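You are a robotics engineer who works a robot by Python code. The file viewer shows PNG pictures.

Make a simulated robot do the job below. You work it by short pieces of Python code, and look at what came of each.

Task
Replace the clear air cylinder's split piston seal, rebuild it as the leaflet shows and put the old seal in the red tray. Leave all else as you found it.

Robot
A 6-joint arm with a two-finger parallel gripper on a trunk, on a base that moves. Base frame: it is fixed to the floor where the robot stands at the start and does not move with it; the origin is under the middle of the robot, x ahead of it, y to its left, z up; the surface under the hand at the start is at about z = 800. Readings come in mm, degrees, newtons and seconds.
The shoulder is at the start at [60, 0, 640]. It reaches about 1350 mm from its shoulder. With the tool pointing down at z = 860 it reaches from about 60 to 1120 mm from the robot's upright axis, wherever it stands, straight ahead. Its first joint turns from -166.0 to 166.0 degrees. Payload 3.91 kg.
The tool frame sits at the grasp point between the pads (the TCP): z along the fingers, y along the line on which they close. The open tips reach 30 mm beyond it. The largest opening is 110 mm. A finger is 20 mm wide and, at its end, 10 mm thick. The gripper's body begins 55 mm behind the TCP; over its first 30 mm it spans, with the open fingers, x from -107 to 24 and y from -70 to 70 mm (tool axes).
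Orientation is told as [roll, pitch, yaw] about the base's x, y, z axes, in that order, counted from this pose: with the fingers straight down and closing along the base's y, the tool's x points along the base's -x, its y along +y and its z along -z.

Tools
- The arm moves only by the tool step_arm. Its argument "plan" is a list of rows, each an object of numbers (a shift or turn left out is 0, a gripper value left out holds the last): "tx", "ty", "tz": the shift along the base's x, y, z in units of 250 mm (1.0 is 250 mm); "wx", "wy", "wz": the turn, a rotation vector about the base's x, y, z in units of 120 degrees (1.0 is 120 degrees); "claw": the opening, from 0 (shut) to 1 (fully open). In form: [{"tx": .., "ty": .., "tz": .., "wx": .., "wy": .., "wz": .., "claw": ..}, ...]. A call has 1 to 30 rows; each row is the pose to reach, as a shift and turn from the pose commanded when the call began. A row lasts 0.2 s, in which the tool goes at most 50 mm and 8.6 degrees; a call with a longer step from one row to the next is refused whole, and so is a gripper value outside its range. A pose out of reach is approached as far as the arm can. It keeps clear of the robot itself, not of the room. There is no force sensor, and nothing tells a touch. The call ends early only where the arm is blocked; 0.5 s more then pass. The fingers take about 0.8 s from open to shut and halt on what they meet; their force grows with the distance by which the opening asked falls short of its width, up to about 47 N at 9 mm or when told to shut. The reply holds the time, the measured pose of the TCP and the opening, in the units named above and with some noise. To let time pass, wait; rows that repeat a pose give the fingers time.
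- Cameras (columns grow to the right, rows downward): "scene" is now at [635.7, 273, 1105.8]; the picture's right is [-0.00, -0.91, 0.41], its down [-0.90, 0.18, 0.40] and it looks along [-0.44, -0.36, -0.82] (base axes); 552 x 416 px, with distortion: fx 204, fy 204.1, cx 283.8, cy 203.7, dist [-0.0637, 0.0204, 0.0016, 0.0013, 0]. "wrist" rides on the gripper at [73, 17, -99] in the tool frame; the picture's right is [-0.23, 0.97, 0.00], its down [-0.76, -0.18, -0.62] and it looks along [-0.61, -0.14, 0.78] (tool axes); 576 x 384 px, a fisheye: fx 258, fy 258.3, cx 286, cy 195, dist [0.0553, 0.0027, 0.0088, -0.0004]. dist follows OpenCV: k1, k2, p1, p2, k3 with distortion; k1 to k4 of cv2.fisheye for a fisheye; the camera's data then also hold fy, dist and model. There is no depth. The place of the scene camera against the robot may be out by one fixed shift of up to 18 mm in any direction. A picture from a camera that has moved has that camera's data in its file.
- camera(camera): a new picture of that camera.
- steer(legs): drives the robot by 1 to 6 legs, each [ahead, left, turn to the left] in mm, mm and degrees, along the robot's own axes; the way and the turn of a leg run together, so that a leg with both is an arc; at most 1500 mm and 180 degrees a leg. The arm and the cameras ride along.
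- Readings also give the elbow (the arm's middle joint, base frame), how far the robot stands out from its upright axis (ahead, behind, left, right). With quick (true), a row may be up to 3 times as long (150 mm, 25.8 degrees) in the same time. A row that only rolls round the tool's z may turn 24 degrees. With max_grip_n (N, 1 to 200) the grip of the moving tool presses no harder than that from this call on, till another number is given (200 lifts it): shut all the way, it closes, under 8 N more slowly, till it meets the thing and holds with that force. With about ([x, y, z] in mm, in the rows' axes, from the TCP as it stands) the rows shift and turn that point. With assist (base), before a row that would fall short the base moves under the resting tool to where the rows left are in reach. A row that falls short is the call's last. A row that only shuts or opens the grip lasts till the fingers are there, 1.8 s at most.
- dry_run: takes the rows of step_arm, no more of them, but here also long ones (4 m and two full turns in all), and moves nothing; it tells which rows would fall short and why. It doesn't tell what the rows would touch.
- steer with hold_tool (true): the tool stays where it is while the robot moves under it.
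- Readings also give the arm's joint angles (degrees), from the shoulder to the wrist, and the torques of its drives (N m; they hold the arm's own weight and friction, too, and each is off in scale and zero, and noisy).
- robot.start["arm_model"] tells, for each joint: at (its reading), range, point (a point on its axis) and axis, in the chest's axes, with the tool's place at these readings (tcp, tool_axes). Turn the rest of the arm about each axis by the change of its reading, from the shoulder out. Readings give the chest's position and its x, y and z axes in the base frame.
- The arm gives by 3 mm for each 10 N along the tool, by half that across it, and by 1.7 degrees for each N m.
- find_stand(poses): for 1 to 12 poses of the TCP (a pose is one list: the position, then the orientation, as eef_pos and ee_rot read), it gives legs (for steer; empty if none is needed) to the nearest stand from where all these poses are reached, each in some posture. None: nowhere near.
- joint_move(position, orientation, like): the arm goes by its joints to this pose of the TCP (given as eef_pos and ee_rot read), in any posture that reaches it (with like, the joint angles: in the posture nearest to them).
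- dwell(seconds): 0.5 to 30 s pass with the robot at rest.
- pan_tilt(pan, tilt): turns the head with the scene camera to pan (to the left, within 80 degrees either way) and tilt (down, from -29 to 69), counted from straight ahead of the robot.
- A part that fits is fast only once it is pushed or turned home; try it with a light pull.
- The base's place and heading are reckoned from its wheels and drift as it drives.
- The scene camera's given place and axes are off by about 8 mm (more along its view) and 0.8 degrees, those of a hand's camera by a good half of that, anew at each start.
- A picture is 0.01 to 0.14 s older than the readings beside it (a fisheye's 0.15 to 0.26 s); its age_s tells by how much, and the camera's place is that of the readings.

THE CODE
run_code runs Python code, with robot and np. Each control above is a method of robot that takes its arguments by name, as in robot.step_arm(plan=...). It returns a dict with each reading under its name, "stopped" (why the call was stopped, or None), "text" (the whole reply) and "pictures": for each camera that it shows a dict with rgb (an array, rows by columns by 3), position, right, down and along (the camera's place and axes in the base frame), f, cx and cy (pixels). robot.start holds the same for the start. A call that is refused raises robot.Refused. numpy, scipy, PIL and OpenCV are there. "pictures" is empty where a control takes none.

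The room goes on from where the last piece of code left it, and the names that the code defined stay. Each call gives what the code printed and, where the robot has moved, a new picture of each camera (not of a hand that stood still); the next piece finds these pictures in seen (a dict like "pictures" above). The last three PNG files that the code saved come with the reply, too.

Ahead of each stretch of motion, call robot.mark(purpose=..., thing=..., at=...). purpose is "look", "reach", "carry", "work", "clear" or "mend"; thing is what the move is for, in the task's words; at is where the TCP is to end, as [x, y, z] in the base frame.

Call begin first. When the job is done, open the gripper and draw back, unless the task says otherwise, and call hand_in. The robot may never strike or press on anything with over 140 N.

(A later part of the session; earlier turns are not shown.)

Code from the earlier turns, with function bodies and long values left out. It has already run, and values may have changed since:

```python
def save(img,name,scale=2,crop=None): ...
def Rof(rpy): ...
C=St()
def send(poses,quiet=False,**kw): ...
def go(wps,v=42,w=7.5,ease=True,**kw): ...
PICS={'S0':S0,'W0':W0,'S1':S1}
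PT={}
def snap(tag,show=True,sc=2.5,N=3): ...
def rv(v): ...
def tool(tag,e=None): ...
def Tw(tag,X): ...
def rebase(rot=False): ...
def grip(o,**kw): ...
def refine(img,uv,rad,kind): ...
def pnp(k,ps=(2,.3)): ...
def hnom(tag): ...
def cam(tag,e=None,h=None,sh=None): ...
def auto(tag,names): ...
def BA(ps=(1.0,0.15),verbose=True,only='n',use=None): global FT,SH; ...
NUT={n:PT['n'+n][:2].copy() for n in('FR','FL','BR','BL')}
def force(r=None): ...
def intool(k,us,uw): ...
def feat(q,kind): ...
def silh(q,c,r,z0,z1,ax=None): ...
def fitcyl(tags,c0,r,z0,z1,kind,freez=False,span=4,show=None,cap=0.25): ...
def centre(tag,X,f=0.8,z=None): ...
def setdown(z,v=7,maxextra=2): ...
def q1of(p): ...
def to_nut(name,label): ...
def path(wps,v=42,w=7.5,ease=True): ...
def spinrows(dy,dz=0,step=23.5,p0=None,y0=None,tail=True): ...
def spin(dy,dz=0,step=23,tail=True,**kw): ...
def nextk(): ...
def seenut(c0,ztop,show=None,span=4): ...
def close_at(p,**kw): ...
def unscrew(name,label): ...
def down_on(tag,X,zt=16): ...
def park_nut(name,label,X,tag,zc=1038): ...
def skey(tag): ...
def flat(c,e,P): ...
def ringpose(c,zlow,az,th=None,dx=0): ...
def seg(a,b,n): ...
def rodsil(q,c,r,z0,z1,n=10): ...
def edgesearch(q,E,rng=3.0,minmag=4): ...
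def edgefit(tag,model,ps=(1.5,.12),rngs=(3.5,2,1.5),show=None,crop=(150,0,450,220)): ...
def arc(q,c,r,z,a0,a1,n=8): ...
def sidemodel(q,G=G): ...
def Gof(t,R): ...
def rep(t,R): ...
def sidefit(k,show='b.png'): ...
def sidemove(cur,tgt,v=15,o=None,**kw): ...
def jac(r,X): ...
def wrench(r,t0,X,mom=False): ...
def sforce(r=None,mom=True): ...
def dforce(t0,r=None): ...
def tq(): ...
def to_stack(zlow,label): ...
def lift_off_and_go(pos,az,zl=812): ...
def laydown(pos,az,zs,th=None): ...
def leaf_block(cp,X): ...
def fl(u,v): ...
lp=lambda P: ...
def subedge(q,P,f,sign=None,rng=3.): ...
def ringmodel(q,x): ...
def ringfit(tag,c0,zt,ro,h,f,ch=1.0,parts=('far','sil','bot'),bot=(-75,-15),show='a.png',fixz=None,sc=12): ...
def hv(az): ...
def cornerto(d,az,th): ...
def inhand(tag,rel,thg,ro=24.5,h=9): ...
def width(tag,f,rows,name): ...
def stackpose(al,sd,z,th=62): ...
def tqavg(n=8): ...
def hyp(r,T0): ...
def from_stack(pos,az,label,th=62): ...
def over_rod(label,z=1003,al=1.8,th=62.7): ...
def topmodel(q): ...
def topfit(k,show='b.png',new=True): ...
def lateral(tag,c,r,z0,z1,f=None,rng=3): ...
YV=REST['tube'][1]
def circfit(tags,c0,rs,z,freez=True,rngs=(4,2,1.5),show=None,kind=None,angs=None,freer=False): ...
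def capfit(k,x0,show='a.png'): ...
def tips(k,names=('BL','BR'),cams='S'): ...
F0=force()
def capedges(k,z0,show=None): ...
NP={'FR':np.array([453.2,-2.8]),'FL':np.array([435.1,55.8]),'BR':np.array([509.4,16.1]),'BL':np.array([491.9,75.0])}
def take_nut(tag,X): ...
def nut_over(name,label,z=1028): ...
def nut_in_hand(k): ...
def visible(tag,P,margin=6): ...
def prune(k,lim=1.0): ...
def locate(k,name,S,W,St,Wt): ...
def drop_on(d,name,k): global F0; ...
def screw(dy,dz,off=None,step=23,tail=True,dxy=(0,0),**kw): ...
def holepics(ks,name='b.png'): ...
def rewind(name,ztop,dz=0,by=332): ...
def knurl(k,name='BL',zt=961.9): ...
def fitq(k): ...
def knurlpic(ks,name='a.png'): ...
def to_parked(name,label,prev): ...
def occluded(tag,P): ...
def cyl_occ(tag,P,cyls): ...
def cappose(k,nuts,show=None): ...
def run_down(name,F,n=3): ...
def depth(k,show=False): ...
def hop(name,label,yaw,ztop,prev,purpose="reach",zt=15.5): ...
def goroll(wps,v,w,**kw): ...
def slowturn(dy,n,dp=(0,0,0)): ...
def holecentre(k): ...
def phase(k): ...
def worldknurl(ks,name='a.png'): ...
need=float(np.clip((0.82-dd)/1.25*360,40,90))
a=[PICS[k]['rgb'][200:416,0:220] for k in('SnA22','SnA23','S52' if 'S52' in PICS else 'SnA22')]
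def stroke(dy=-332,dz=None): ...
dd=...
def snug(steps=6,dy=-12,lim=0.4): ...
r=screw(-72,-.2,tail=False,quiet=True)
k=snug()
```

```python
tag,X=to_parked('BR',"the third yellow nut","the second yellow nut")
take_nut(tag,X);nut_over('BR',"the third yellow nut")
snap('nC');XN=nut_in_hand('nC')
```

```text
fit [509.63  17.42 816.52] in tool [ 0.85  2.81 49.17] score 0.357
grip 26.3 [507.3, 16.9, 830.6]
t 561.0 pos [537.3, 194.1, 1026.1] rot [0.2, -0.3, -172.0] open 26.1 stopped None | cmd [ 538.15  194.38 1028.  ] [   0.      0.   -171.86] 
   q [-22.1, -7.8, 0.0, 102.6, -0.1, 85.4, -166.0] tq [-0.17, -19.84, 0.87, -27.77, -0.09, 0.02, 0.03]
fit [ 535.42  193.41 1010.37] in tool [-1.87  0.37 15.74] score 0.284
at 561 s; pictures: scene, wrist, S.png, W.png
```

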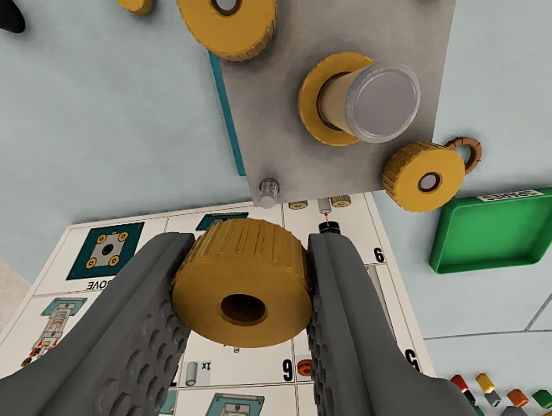

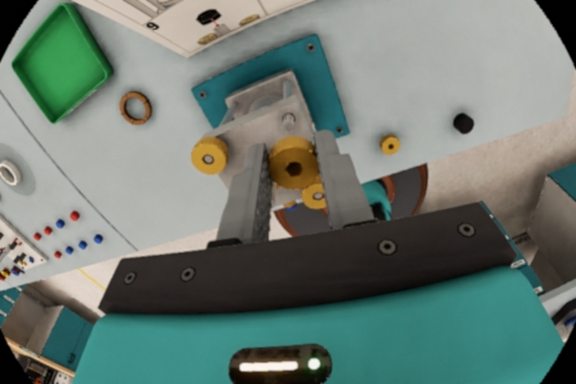

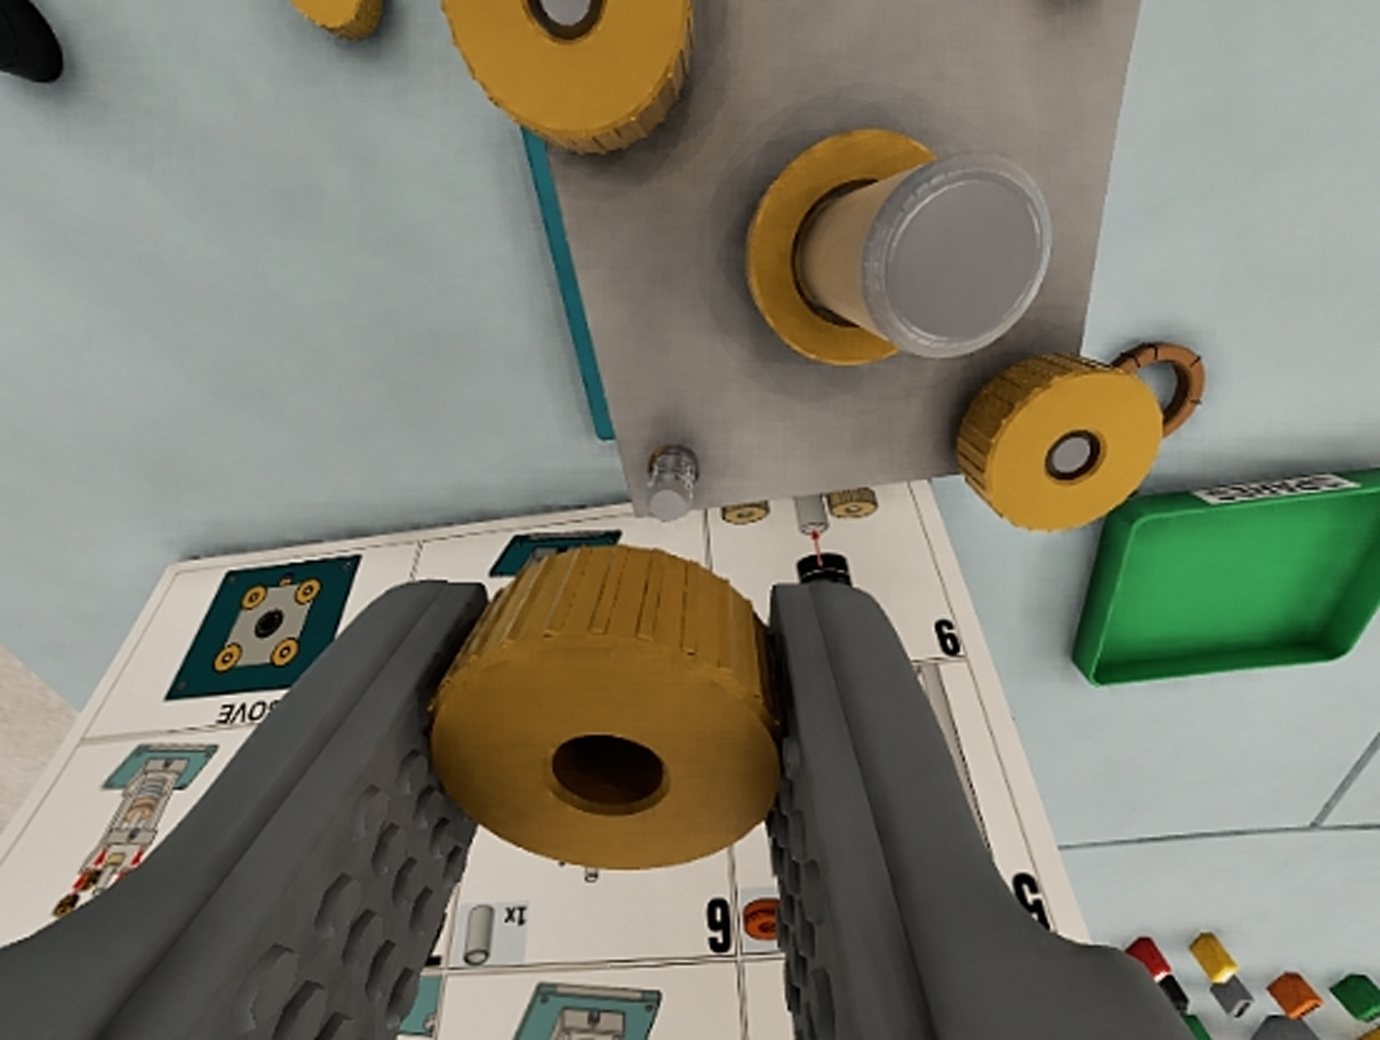

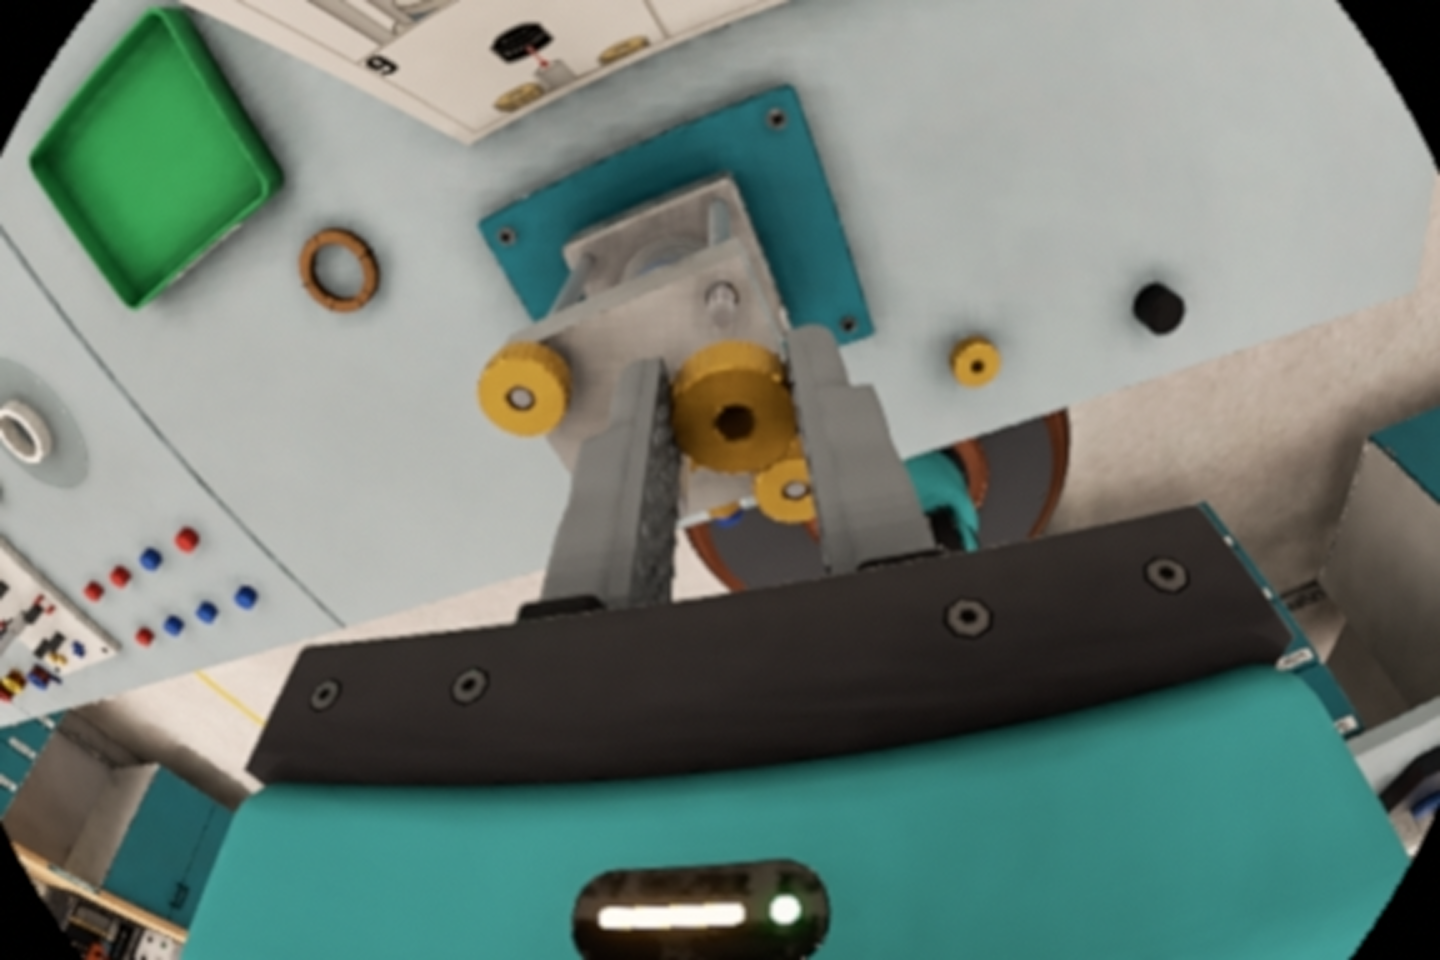

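```python
d=locate('nC','BR',S=[],W=['sBL','sBR','sFR','pFL'],St=('BR','BL'),Wt=('BR','BL'))
print(d)
```

```text
nC seen [ 538.05  193.66 1027.09] [   0.24   -0.24 -172.44] read [ 537.3  194.1 1026.1] [   0.2   -0.3 -172. ] cmd [ 538.15  194.38 1028.  ] | WsBL:0.1 WsBR:0.3 WsFR:0.3 WpFL:0.1
nC seen [ 537.91  193.67 1026.82] [   0.25   -0.24 -172.38] read [ 537.3  194.1 1026.1] [   0.2   -0.3 -172. ] cmd [ 538.15  194.38 1028.  ] | WsBL:0.3 WsBR:0.3 WsFR:0.4 WpFL:0.1 StBR:0.4 StBL:0.9 WtBR:0.4 WtBL:0.9
nut bottom [535.99 192.9  994.79] to tip [  2.11   1.24 -33.59]
[  2.11   1.24 -33.59]
at 561 s; pictures: a.png
```

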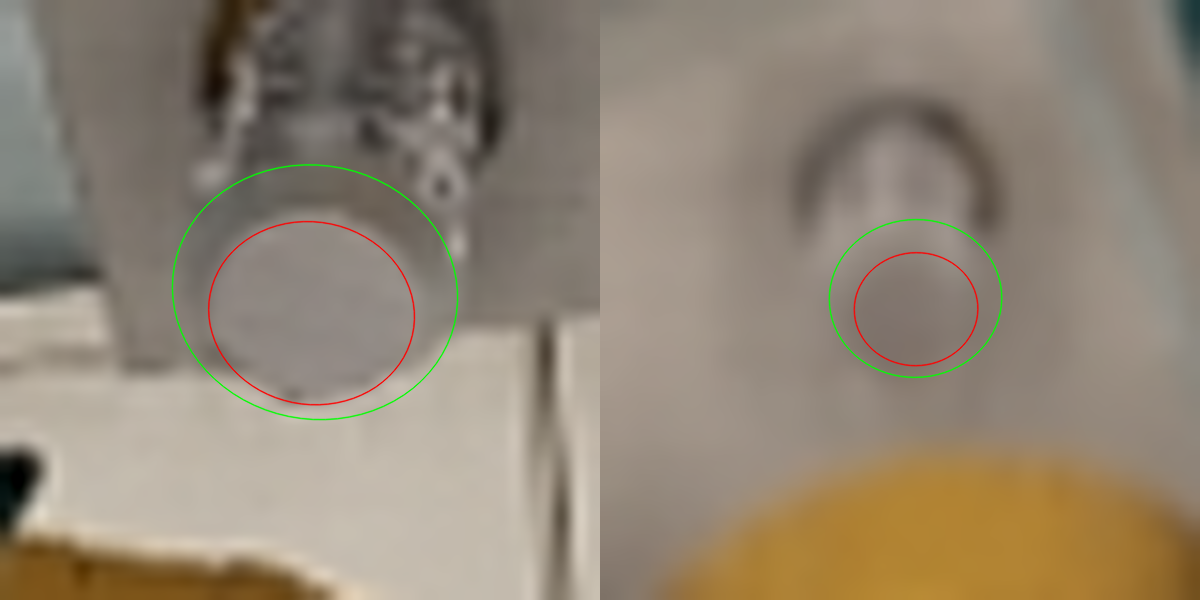

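```python
k,F=drop_on(d,'BR','nC');print(k,F,C.p,C.yaw)
```

```text
entered? [540.2, 194.2, 988.8] [-0.55  0.73  0.6 ]
t 564.1 pos [539.3, 193.7, 981.7] rot [0.2, -0.2, -172.0] open 26.1 stopped None | cmd [539.84 195.38 982.11] [   0.      0.   -171.86] 
   q [-22.1, -7.4, 0.0, 106.9, -0.2, 80.6, -165.9] tq [0.13, -18.0, 0.71, -23.81, -0.31, 0.6, -0.04]
at thread [2.11 1.96 5.89]
fit [537.39 193.12 965.86] in tool [-1.92  0.26 15.84] score 0.263
83 [2.11 1.96 5.89] [539.84 195.38 982.11] 188.14417791707552
at 564 s; pictures: scene, wrist, a.png
```

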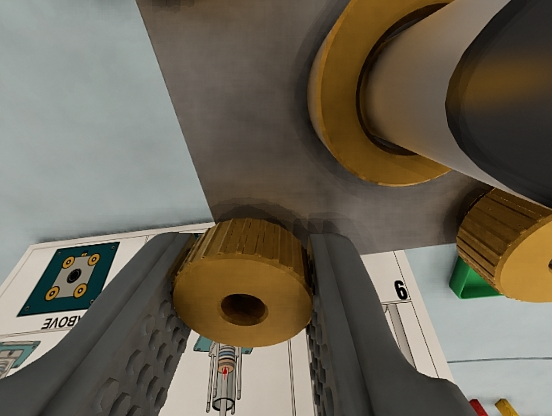

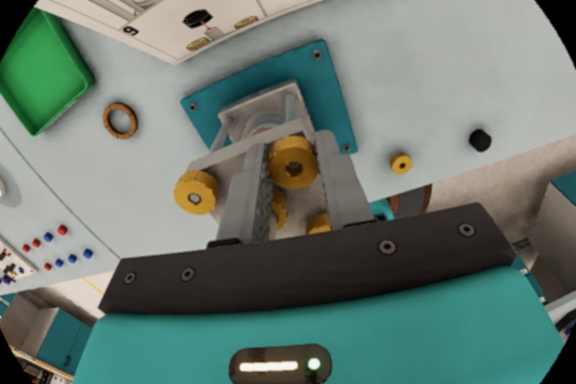

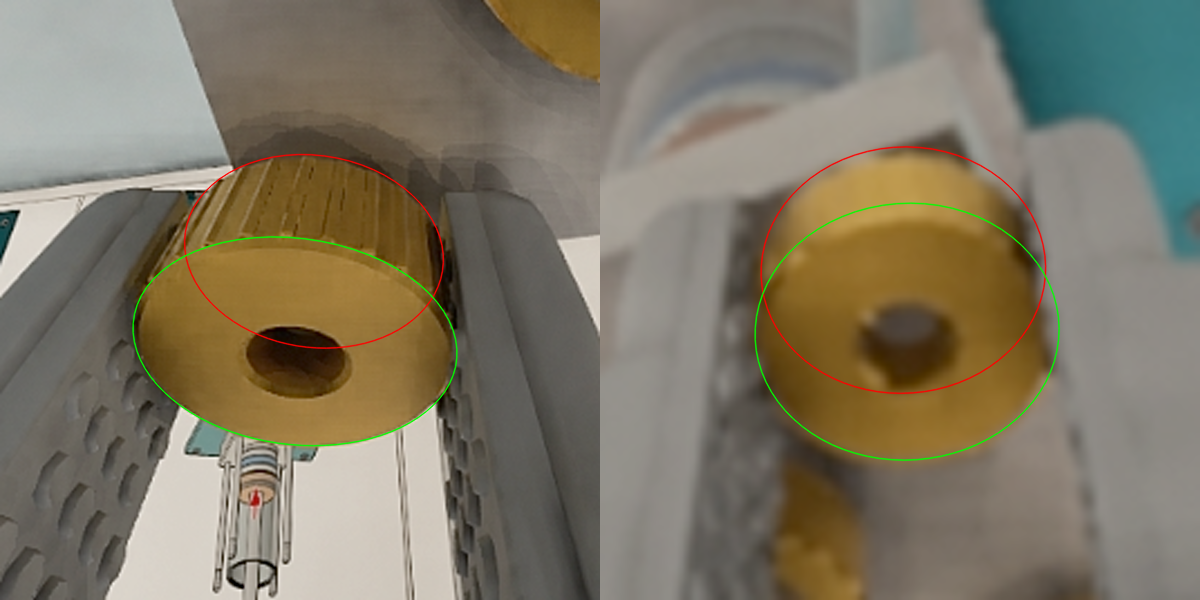

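```python
robot.mark(purpose="work",thing="third nut",at=[*map(float,NUT['BR']),978.])
r=screw(-332,-1.5,XN*.8);k='x%d'%nextk();snap(k,show=False);print(depth(k),force()-F0,r['joint torques'][-1])
tag,X=seenut(NUT['BR'],C.last['eef_pos'][2]-16,show='a.png',span=3)
```

```text
t 567.9 pos [539.6, 195.6, 980.8] rot [0.2, 0.0, -143.5] open 26.1 stopped None | cmd [539.43 195.99 980.61] [   0.      0.   -143.86] 
   q [-22.3, -7.5, 0.0, 107.1, -0.3, 80.3, 166.0] tq [0.38, -21.0, -0.1, -23.27, -0.21, 1.58, 0.07]
4.02 [6.5  3.27 4.8 ] 0.07
fit [538.02 194.4  964.95] in tool [-1.99 -0.03 15.85] score 0.299
at 568 s; pictures: scene, wrist, a.png
```

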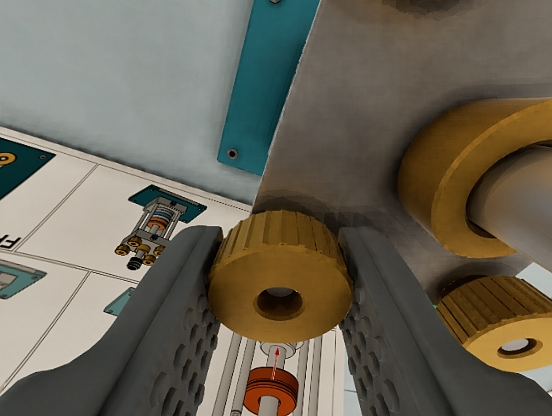

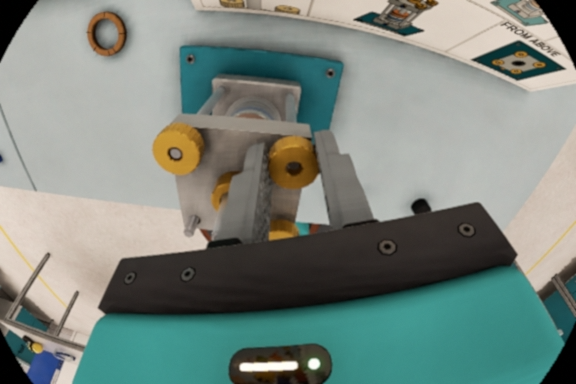

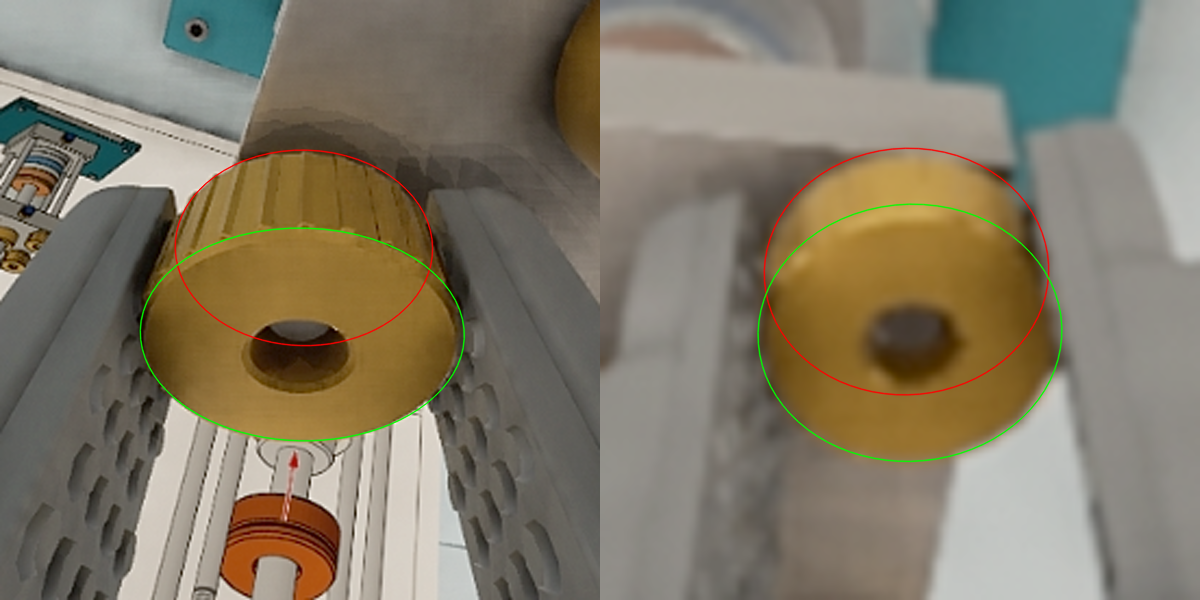

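```python
k=rewind('BR',965.0,dz=1.0);dd,k=stroke()
k=rewind('BR',961+dd);dd,k=stroke()
print(dd,C.p,C.yaw)
```

```text
fit [537.92 194.3  965.1 ] in tool [-1.41  1.03 15.4 ] score 0.289
  grip 26.2 [ 1.56  2.34 -0.33]
  turned: lag -0.3 tq7 0.02 depth 2.88 [3.9  3.74 1.29] None
fit [538.05 194.09 964.19] in tool [ 0.06 -0.62 14.61] score 0.278
  grip 26.3 [-0.09  2.18  1.93]
  turned: lag -0.1 tq7 0.03 depth 1.74 [-2.49 -6.05 -3.03] None
1.74 [538.54 195.15 979.31] -143.85582208292448
at 585 s; pictures: scene, wrist
```

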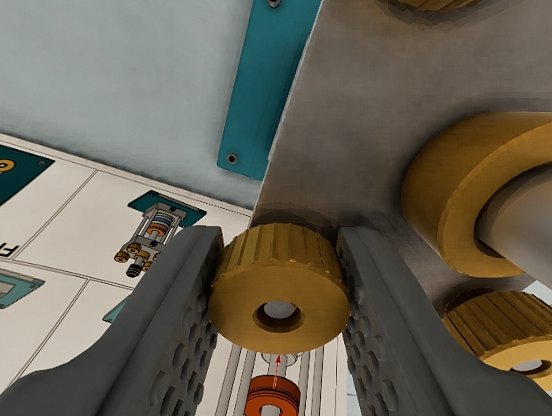

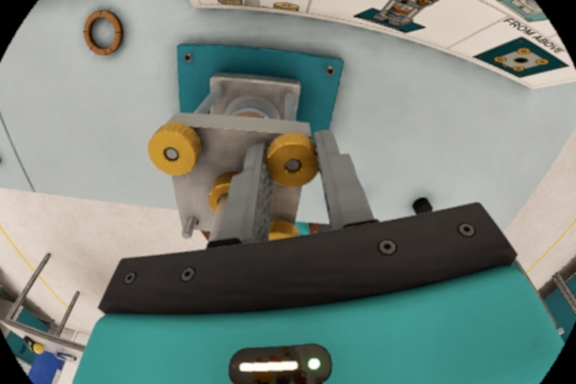

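```python
k=rewind('BR',961+dd);dd,k=stroke(-250)
k=snug(4)
```

```text
fit [538.75 193.32 963.09] in tool [ 0.16 -0.16 14.81] score 0.282
  grip 26.5 [-0.25  3.96  0.54]
  turned: lag 0.2 tq7 0.20 depth 0.92 [-2.15  0.58  1.72] None
  yaw -74 lag 0.2 tq7 -0.02 open 26.3 depth 0.86 None
  yaw -86 lag 0.2 tq7 0.12 open 26.3 depth 0.82 None
  yaw -98 lag 0.4 tq7 0.33 open 26.3 depth 0.78 None
  yaw -110 lag 0.7 tq7 0.64 open 26.3 depth 0.74 None
at 596 s; pictures: scene, wrist
```

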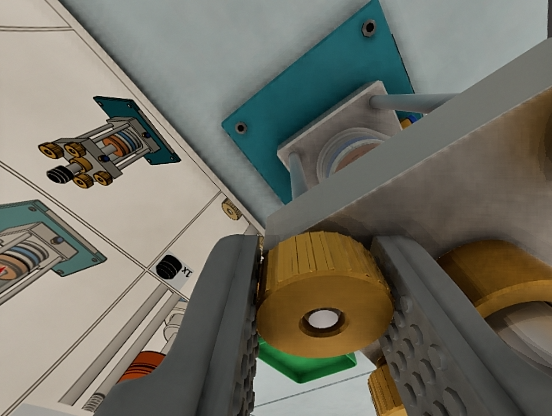

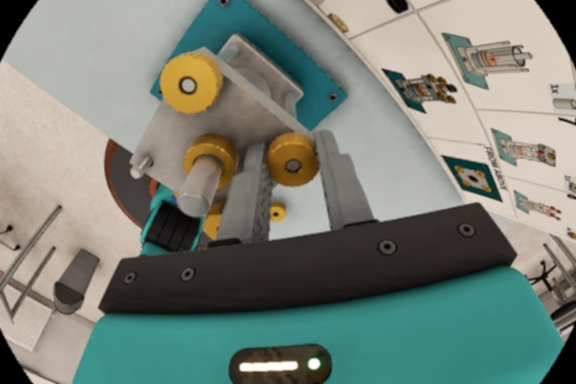

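```python
tag,X=to_parked('FL','fourth nut','third nut');print(tag,X,C.p,C.yaw)
tag,X=seenut(NP['FL'],816.3,show='a.png')
```

```text
fit [434.02  55.53 815.63] in tool [-0.42  0.63 48.27] score 0.390
W96 [434.02  55.53 815.63] [435.1  55.8 866. ] 16.62656533147743
fit [434.02  55.52 815.63] in tool [-0.41  0.63 48.27] score 0.391
at 601 s; pictures: scene, wrist, a.png
```

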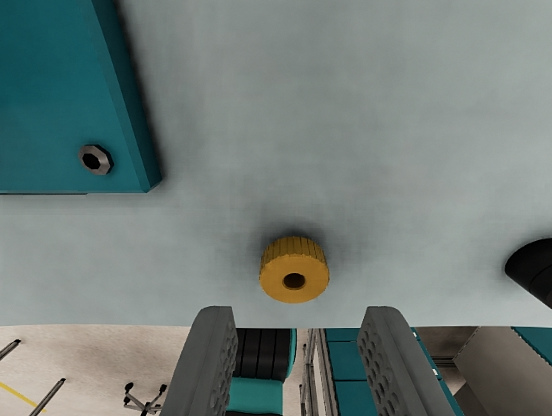

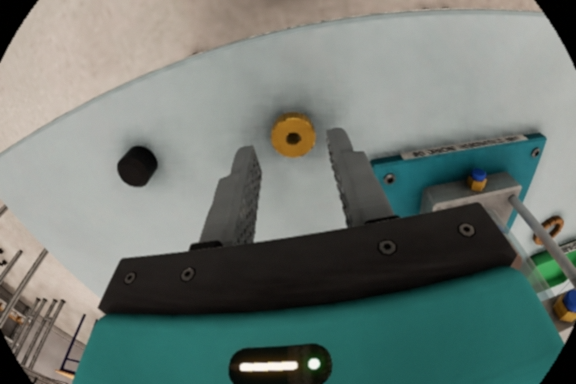

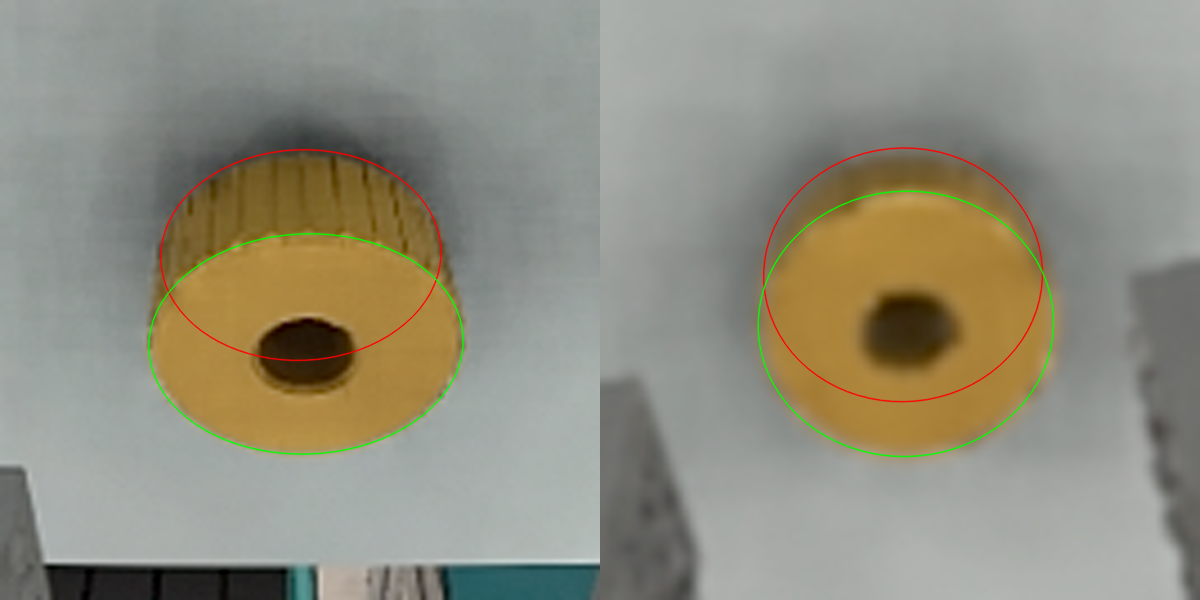

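```python
take_nut(tag,X);nut_over('FL','fourth nut');snap('nD',show=False);XN=nut_in_hand('nD');print(XN,C.p,C.yaw)
print({k_:np.round(v,1) for k_,v in PT.items()})
```

```text
grip 27.0 [435.2, 55.7, 832.6]
t 608.0 pos [457.0, 238.2, 1026.2] rot [0.1, -0.5, -162.8] open 27.0 stopped None | cmd [ 455.86  238.82 1028.  ] [   0.      0.   -162.87] 
   q [-31.1, -12.9, 0.0, 107.3, -0.1, 86.0, -166.0] tq [-0.51, -14.24, 1.22, -28.2, 0.02, 0.26, 0.07]
fit [ 457.48  238.01 1009.49] in tool [ 0.55  0.3  16.7 ] score 0.272
[ 0.55  0.3  16.7 ] [ 455.86  238.82 1028.  ] 197.13410825500114
{'T': array([834.8, 745.2, 801.4]), 'edge': array([218.3, 563.6, 796.3]), 'foot': array([763. , 368.3, 801.7]), 'leafBL': array([579.4, 313.1, 802.9]), 'leafBR': array([700.7, -90.6, 802. ]), 'nBL': array([519.2, 257.4, 962.3]), 'nBR': array([538.1, 194.2, 962.2]), 'nFL': array([456. , 238.6, 962.2]), 'nFR': array([475. , 175.3, 962.2]), 'sBL': array([531. , 301.7, 812.5]), 'sBR': array([572.2, 164.1, 812.9]), 'sFL': array([421.8, 269.2, 812.8]), 'sFR': array([463.3, 131.4, 812.5]), 'seal': array([617.7, 508.7, 809.5]), 'cBR': array([550.4, 188. , 945.9]), 'cFL': array([443.9, 245.5, 945.2]), 'pBR': array([509.4,  16.1, 816. ]), 'pFL': array([435.1,  55.8, 816. ]), 'pFR': array([453.2,  -2.8, 816. ]), 'rod': array([497.7, 216.8, 991.2]), 'tBL': array([519.1, 257.5, 961.3]), 'tBR': array([538.1, 194.1, 961.2]), 'tFL': array([456.1, 238.4, 961.1]), 'tFR': array([474.9, 175.3, 961.2])}
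at 608 s; pictures: scene, wrist
```

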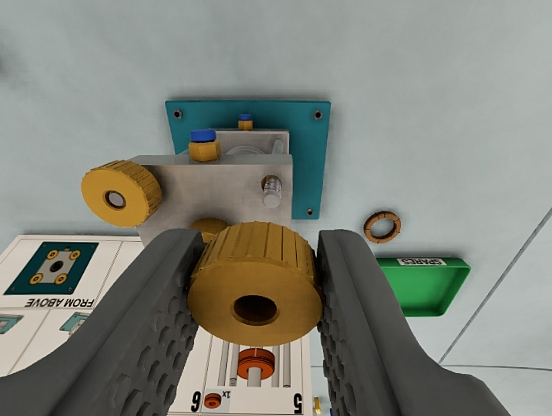

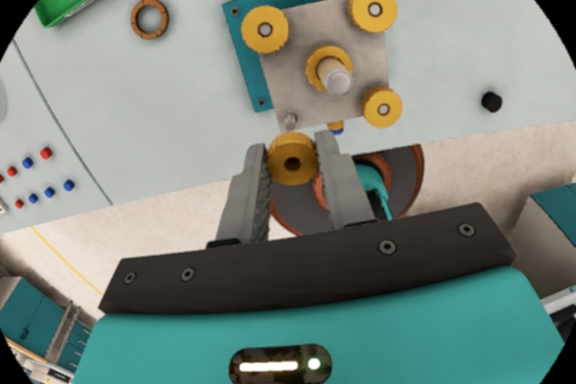

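```python
d=locate('nD','FL',S=['sFL','sFR','sBL'],W=['sFL','sBL'],St=('FL',),Wt=('FL','FR','BL','BR'));print(d)
```

```text
nD seen [ 457.08  238.34 1026.55] [   0.02   -0.57 -162.88] read [ 457.   238.2 1026.2] [   0.1   -0.5 -162.8] cmd [ 455.86  238.82 1028.  ] | SsFL:0.1 SsFR:0.3 SsBL:0.2 WsFL:0.4 WsBL:1.2
nD seen [ 455.83  237.66 1026.42] [  -0.03   -0.27 -163.25] read [ 457.   238.2 1026.2] [   0.1   -0.5 -162.8] cmd [ 455.86  238.82 1028.  ] | SsFL:0.1 SsFR:1.3 SsBL:0.6 WsFL:0.5 WsBL:0.6 StFL:0.2 WtFL:0.7 WtFR:0.6 WtBL:0.5 WtBR:0.8
nD seen [ 455.99  237.74 1026.34] [  -0.03   -0.39 -163.45] read [ 457.   238.2 1026.2] [   0.1   -0.5 -162.8] cmd [ 455.86  238.82 1028.  ] | SsFL:0.2 SsBL:0.8 WsFL:0.3 WsBL:0.3 StFL:0.0 WtFL:0.6 WtFR:0.4 WtBL:0.1 WtBR:0.4
nut bottom [456.39 237.57 993.34] to tip [ -0.33   0.81 -32.22]
[ -0.33   0.81 -32.22]
at 608 s; pictures: a.png
```

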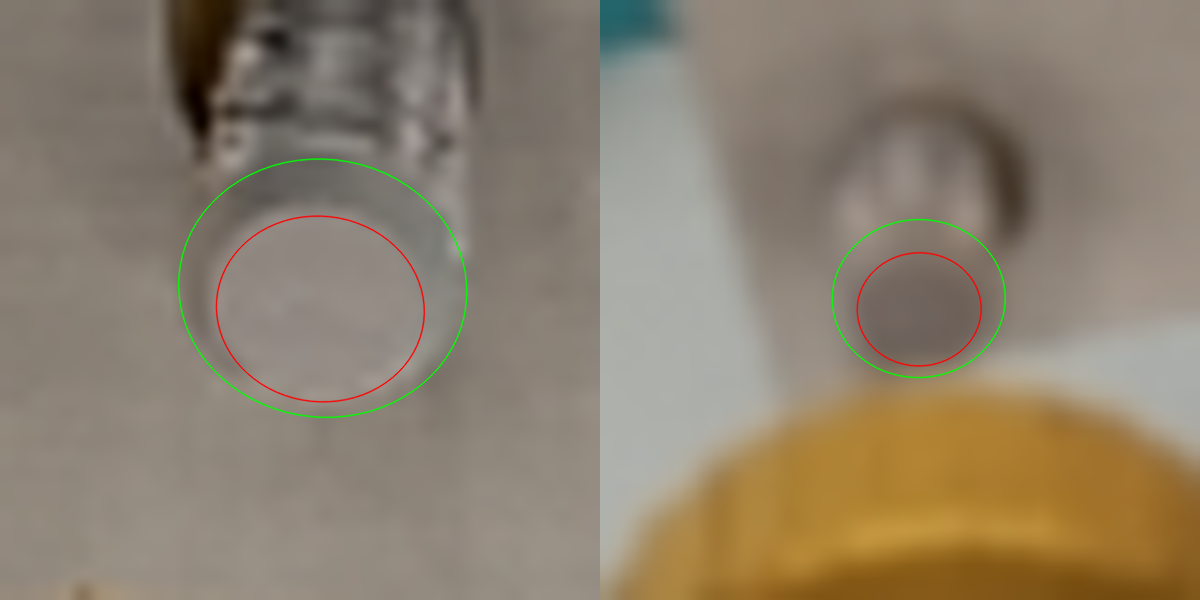

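```python
k,F=drop_on(d,'FL','nD');print(k,F,C.p,C.yaw)
```

```text
entered? [457.1, 238.3, 988.9] [-1.05  0.13  0.87]
t 611.0 pos [456.0, 237.5, 983.0] rot [0.1, -0.3, -162.9] open 26.7 stopped None | cmd [455.59 239.46 983.48] [   0.      0.   -162.87] 
   q [-31.1, -12.8, 0.0, 111.7, 0.0, 81.4, -166.0] tq [0.43, -13.95, 1.52, -25.28, -0.96, 0.57, 0.05]
at thread [-1.12  4.65  4.53]
fit [456.62 237.35 965.96] in tool [ 0.64  0.3  17.04] score 0.267
98 [-1.12  4.65  4.53] [455.59 239.46 983.48] 197.13410825500114
at 611 s; pictures: scene, wrist, a.png
```

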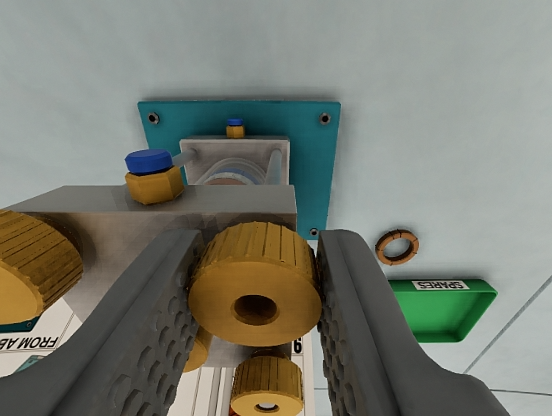

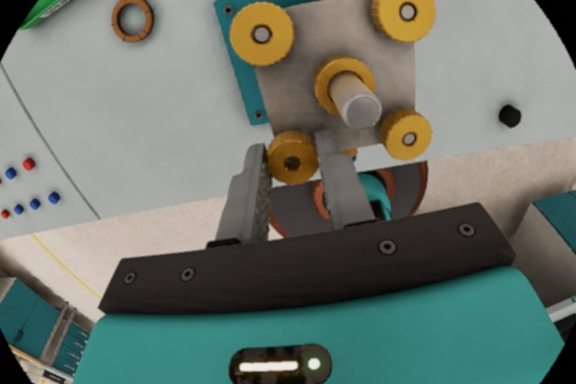

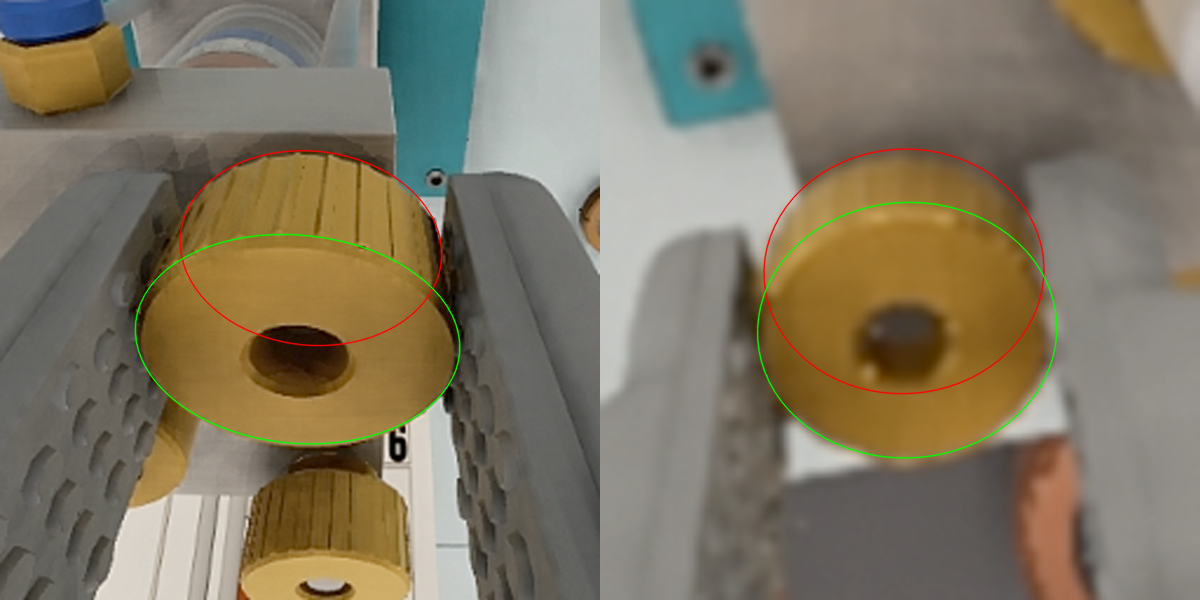

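```python
robot.mark(purpose="work",thing="fourth nut",at=[*map(float,NUT['FL']),978.])
r=screw(-332,-1.5,XN*.8,dxy=(0,-.6));k='x%d'%nextk();snap(k,show=False);dd=depth(k);print(dd,force()-F0,r['joint torques'][-1])
tag,X=seenut(NUT['FL'],C.last['eef_pos'][2]-17,show='a.png',span=3)
```

```text
t 614.8 pos [455.6, 238.7, 983.4] rot [0.1, 0.2, -134.7] open 26.7 stopped None | cmd [455.6  238.62 981.98] [   0.      0.   -134.87] 
   q [-31.1, -13.0, 0.0, 112.0, -0.1, 80.8, 165.8] tq [1.12, -11.8, 0.51, -22.96, -0.91, 0.76, 0.11]
4.04 [-0.24  4.91  8.37] 0.11
fit [456.09 239.17 966.51] in tool [ 0.62 -0.01 16.89] score 0.317
at 615 s; pictures: scene, wrist, a.png
```

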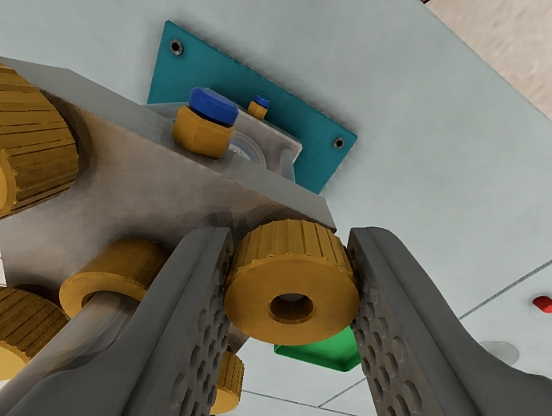

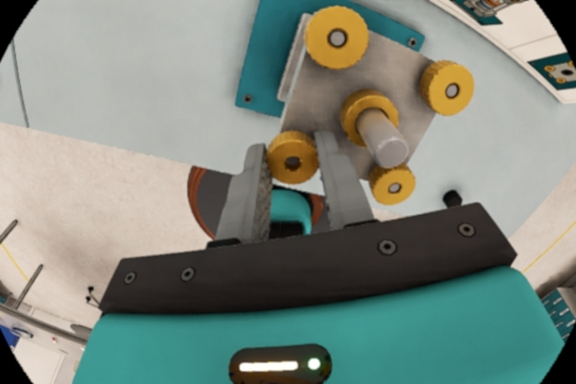

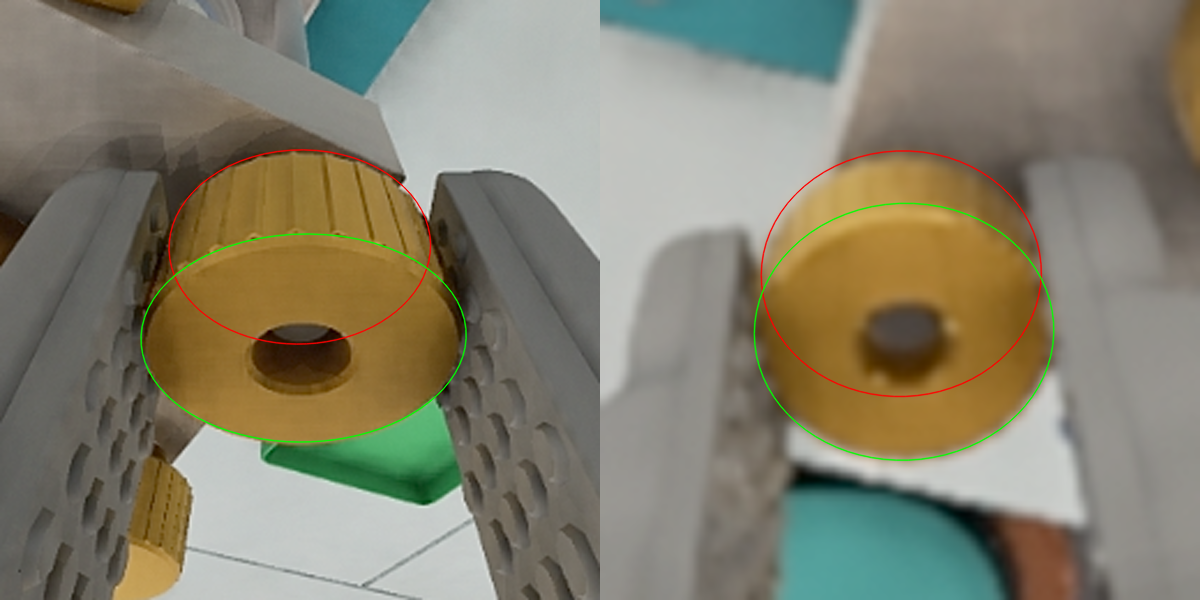

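```python
k=rewind('FL',965.3,dz=0.6);dd,k=stroke()
k=rewind('FL',961+dd);dd,k=stroke()
print(dd,C.p,C.yaw)
```

```text
fit [456.42 237.96 965.59] in tool [ 0.93 -0.48 16.  ] score 0.266
  grip 26.8 [-7.    1.71  1.01]
  turned: lag -0.1 tq7 0.12 depth 2.94 [-6.9  -1.34  1.45] None
fit [456.65 239.04 963.01] in tool [ 0.47  0.06 16.29] score 0.281
  grip 26.7 [3.86 0.71 2.82]
  turned: lag -0.1 tq7 0.12 depth 1.74 [-2.6   1.42  0.53] None
1.74 [456.04 239.15 980.28] -134.86589174499886
at 632 s; pictures: scene, wrist
```

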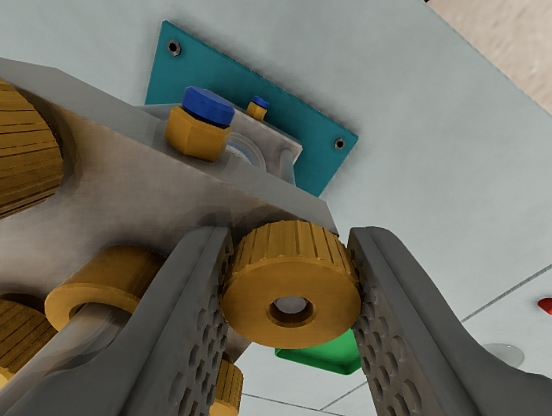

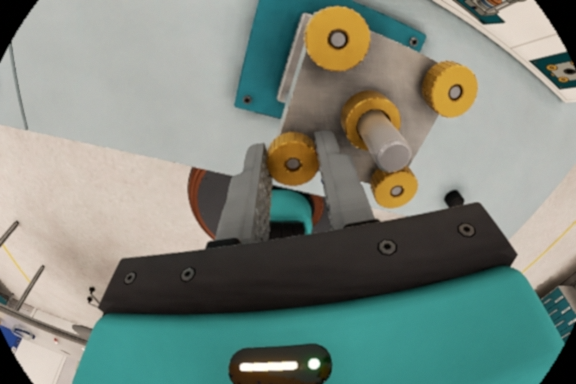

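```python
k=rewind('FL',961+dd);dd,k=stroke(-250)
if C.last['joint torques'][-1]<0.45: k=snug(5)
```

```text
fit [455.18 237.69 962.26] in tool [ 0.37 -0.36 15.44] score 0.269
  grip 26.7 [-1.19  3.24  1.7 ]
  turned: lag -0.2 tq7 0.08 depth 0.96 [ 3.48  2.34 -1.94] None
  yaw -65 lag -0.0 tq7 -0.01 open 26.7 depth 0.94 None
  yaw -77 lag 0.2 tq7 0.33 open 26.7 depth 0.86 None
  yaw -89 lag 0.1 tq7 0.19 open 26.3 depth 0.82 None
  yaw -101 lag 0.5 tq7 0.50 open 26.2 depth 0.78 None
at 643 s; pictures: scene, wrist
```

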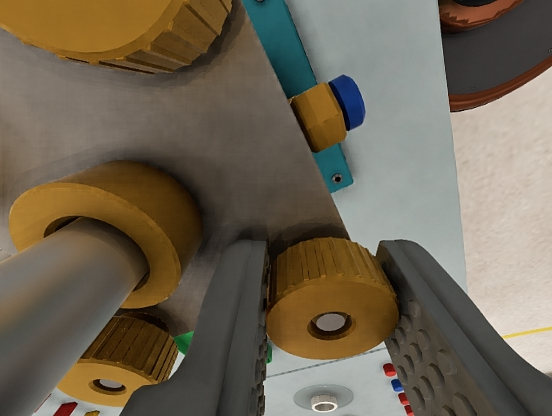

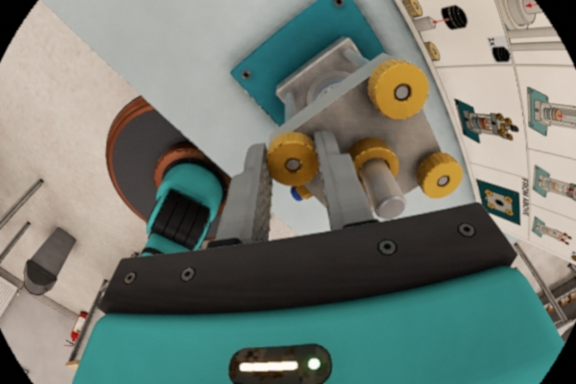

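```python
k=snug(1,-10)
print(q1of(NUT['BL']),C.yaw)
```

```text
yaw -111 lag 1.1 tq7 0.72 open 26.3 depth 0.78 None
29.314991306313814 -110.86589174499886
at 644 s; pictures: scene, wrist
```

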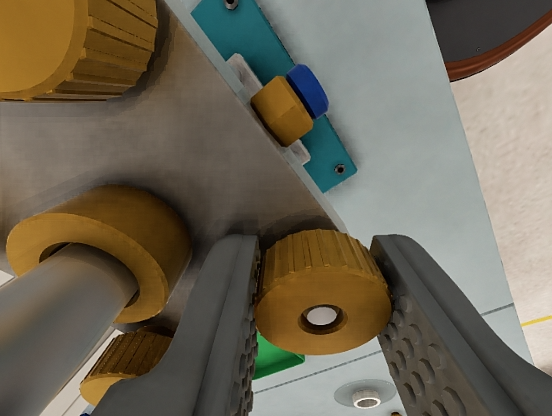

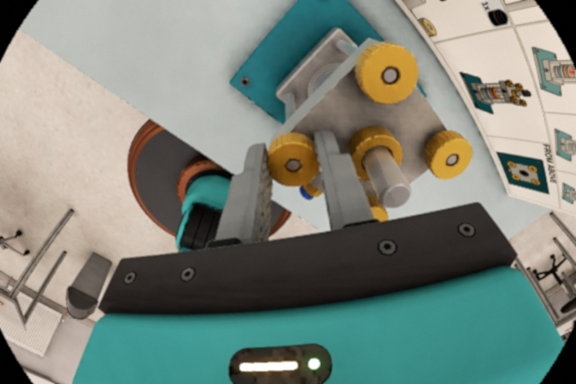

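```python
k=hop('BL','first nut',-40,961.7,'fourth nut');print(depth(k))
robot.mark(purpose="work",thing="first nut",at=[*map(float,C.p)])
k=snug(6,-12,0.5)
```

```text
fit [518.97 258.56 961.82] in tool [ 0.25  0.38 37.88] score 0.363
fit [520.03 256.65 961.86] in tool [ 0.59  0.3  14.63] score 0.324
grip 26.6 [2.68 3.47 0.86]
0.94
  yaw -52 lag 0.2 tq7 0.02 open 26.5 depth 0.90 None
  yaw -64 lag 0.6 tq7 0.32 open 26.4 depth 0.84 None
  yaw -76 lag 0.9 tq7 0.59 open 26.4 depth 0.80 None
at 651 s; pictures: scene, wrist
```

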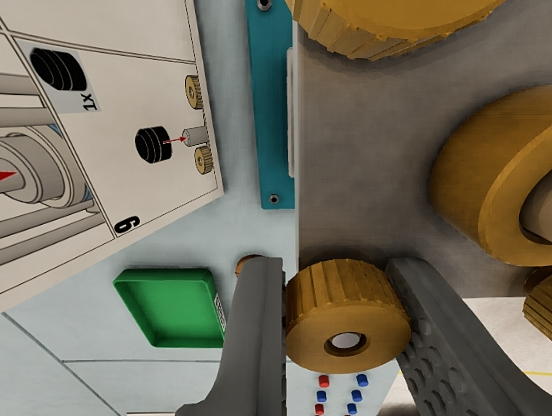

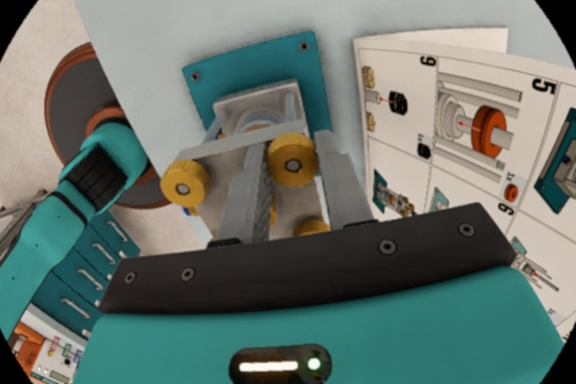

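```python
k=snug(1,-6,0.5)
robot.mark(purpose="clear",thing="first nut",at=[float(C.p[0]),float(C.p[1]),1032.]);grip(35,quiet=True)
s_=np.array([466,-63.3]);p0=C.p.copy();y=C.yaw
robot.mark(purpose="reach",thing="black rod cap",at=[*map(float,s_),830.5])
go([(p0+[0,0,24],(0,0,y+3),None),(np.r_[p0[:2],1036],(0,0,y+(YV-y)*.2),None),(np.r_[0.55*p0[:2]+0.45*s_,1038],(0,0,y+(YV-y)*.6),42),(np.r_[s_,945],(0,0,YV-(YV-y)*.06),None),(np.r_[s_,868],(0,0,YV),None)],w=8.3)
snap('k1',show=False)
X=fitcyl(['Sk1','Wk1'],s_,13.5,803,821,'k',True);print(X)
```

```text
yaw -82 lag 1.1 tq7 0.67 open 26.5 depth 0.82 None
t 656.5 pos [468.4, -64.4, 866.7] rot [0.0, -0.2, 16.7] open 42.0 stopped None | cmd [466.  -63.3 868. ] [ 0.    0.   16.63] 
   q [9.0, -15.9, 0.0, 126.5, 0.1, 69.1, -25.8] tq [-1.3, -9.56, 1.42, -27.49, -0.09, -0.22, 0.11]
fit [466.51 -62.4  818.37] in tool [ 1.41  2.46 48.32] score 0.487
[466.51 -62.4  818.37]
at 656 s; pictures: scene, wrist
```

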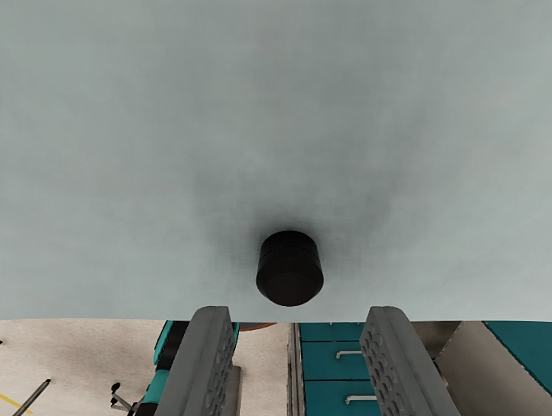

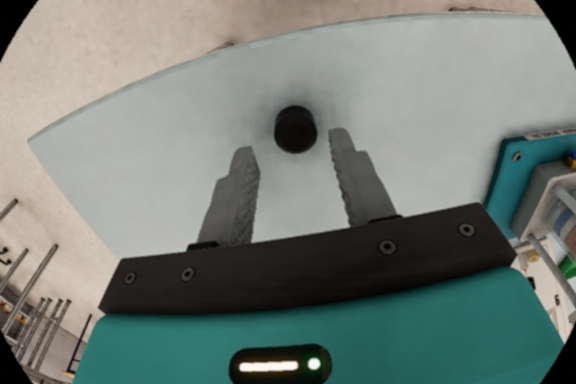

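```python
X=fitcyl(['Sk1','Wk1'],s_,13.5,801,817,'k',True,show='a.png');print(X)
```

```text
fit [466.5  -62.36 818.36] in tool [ 1.4   2.5  48.33] score 0.418
[466.5  -62.36 818.36]
at 656 s; pictures: a.png
```

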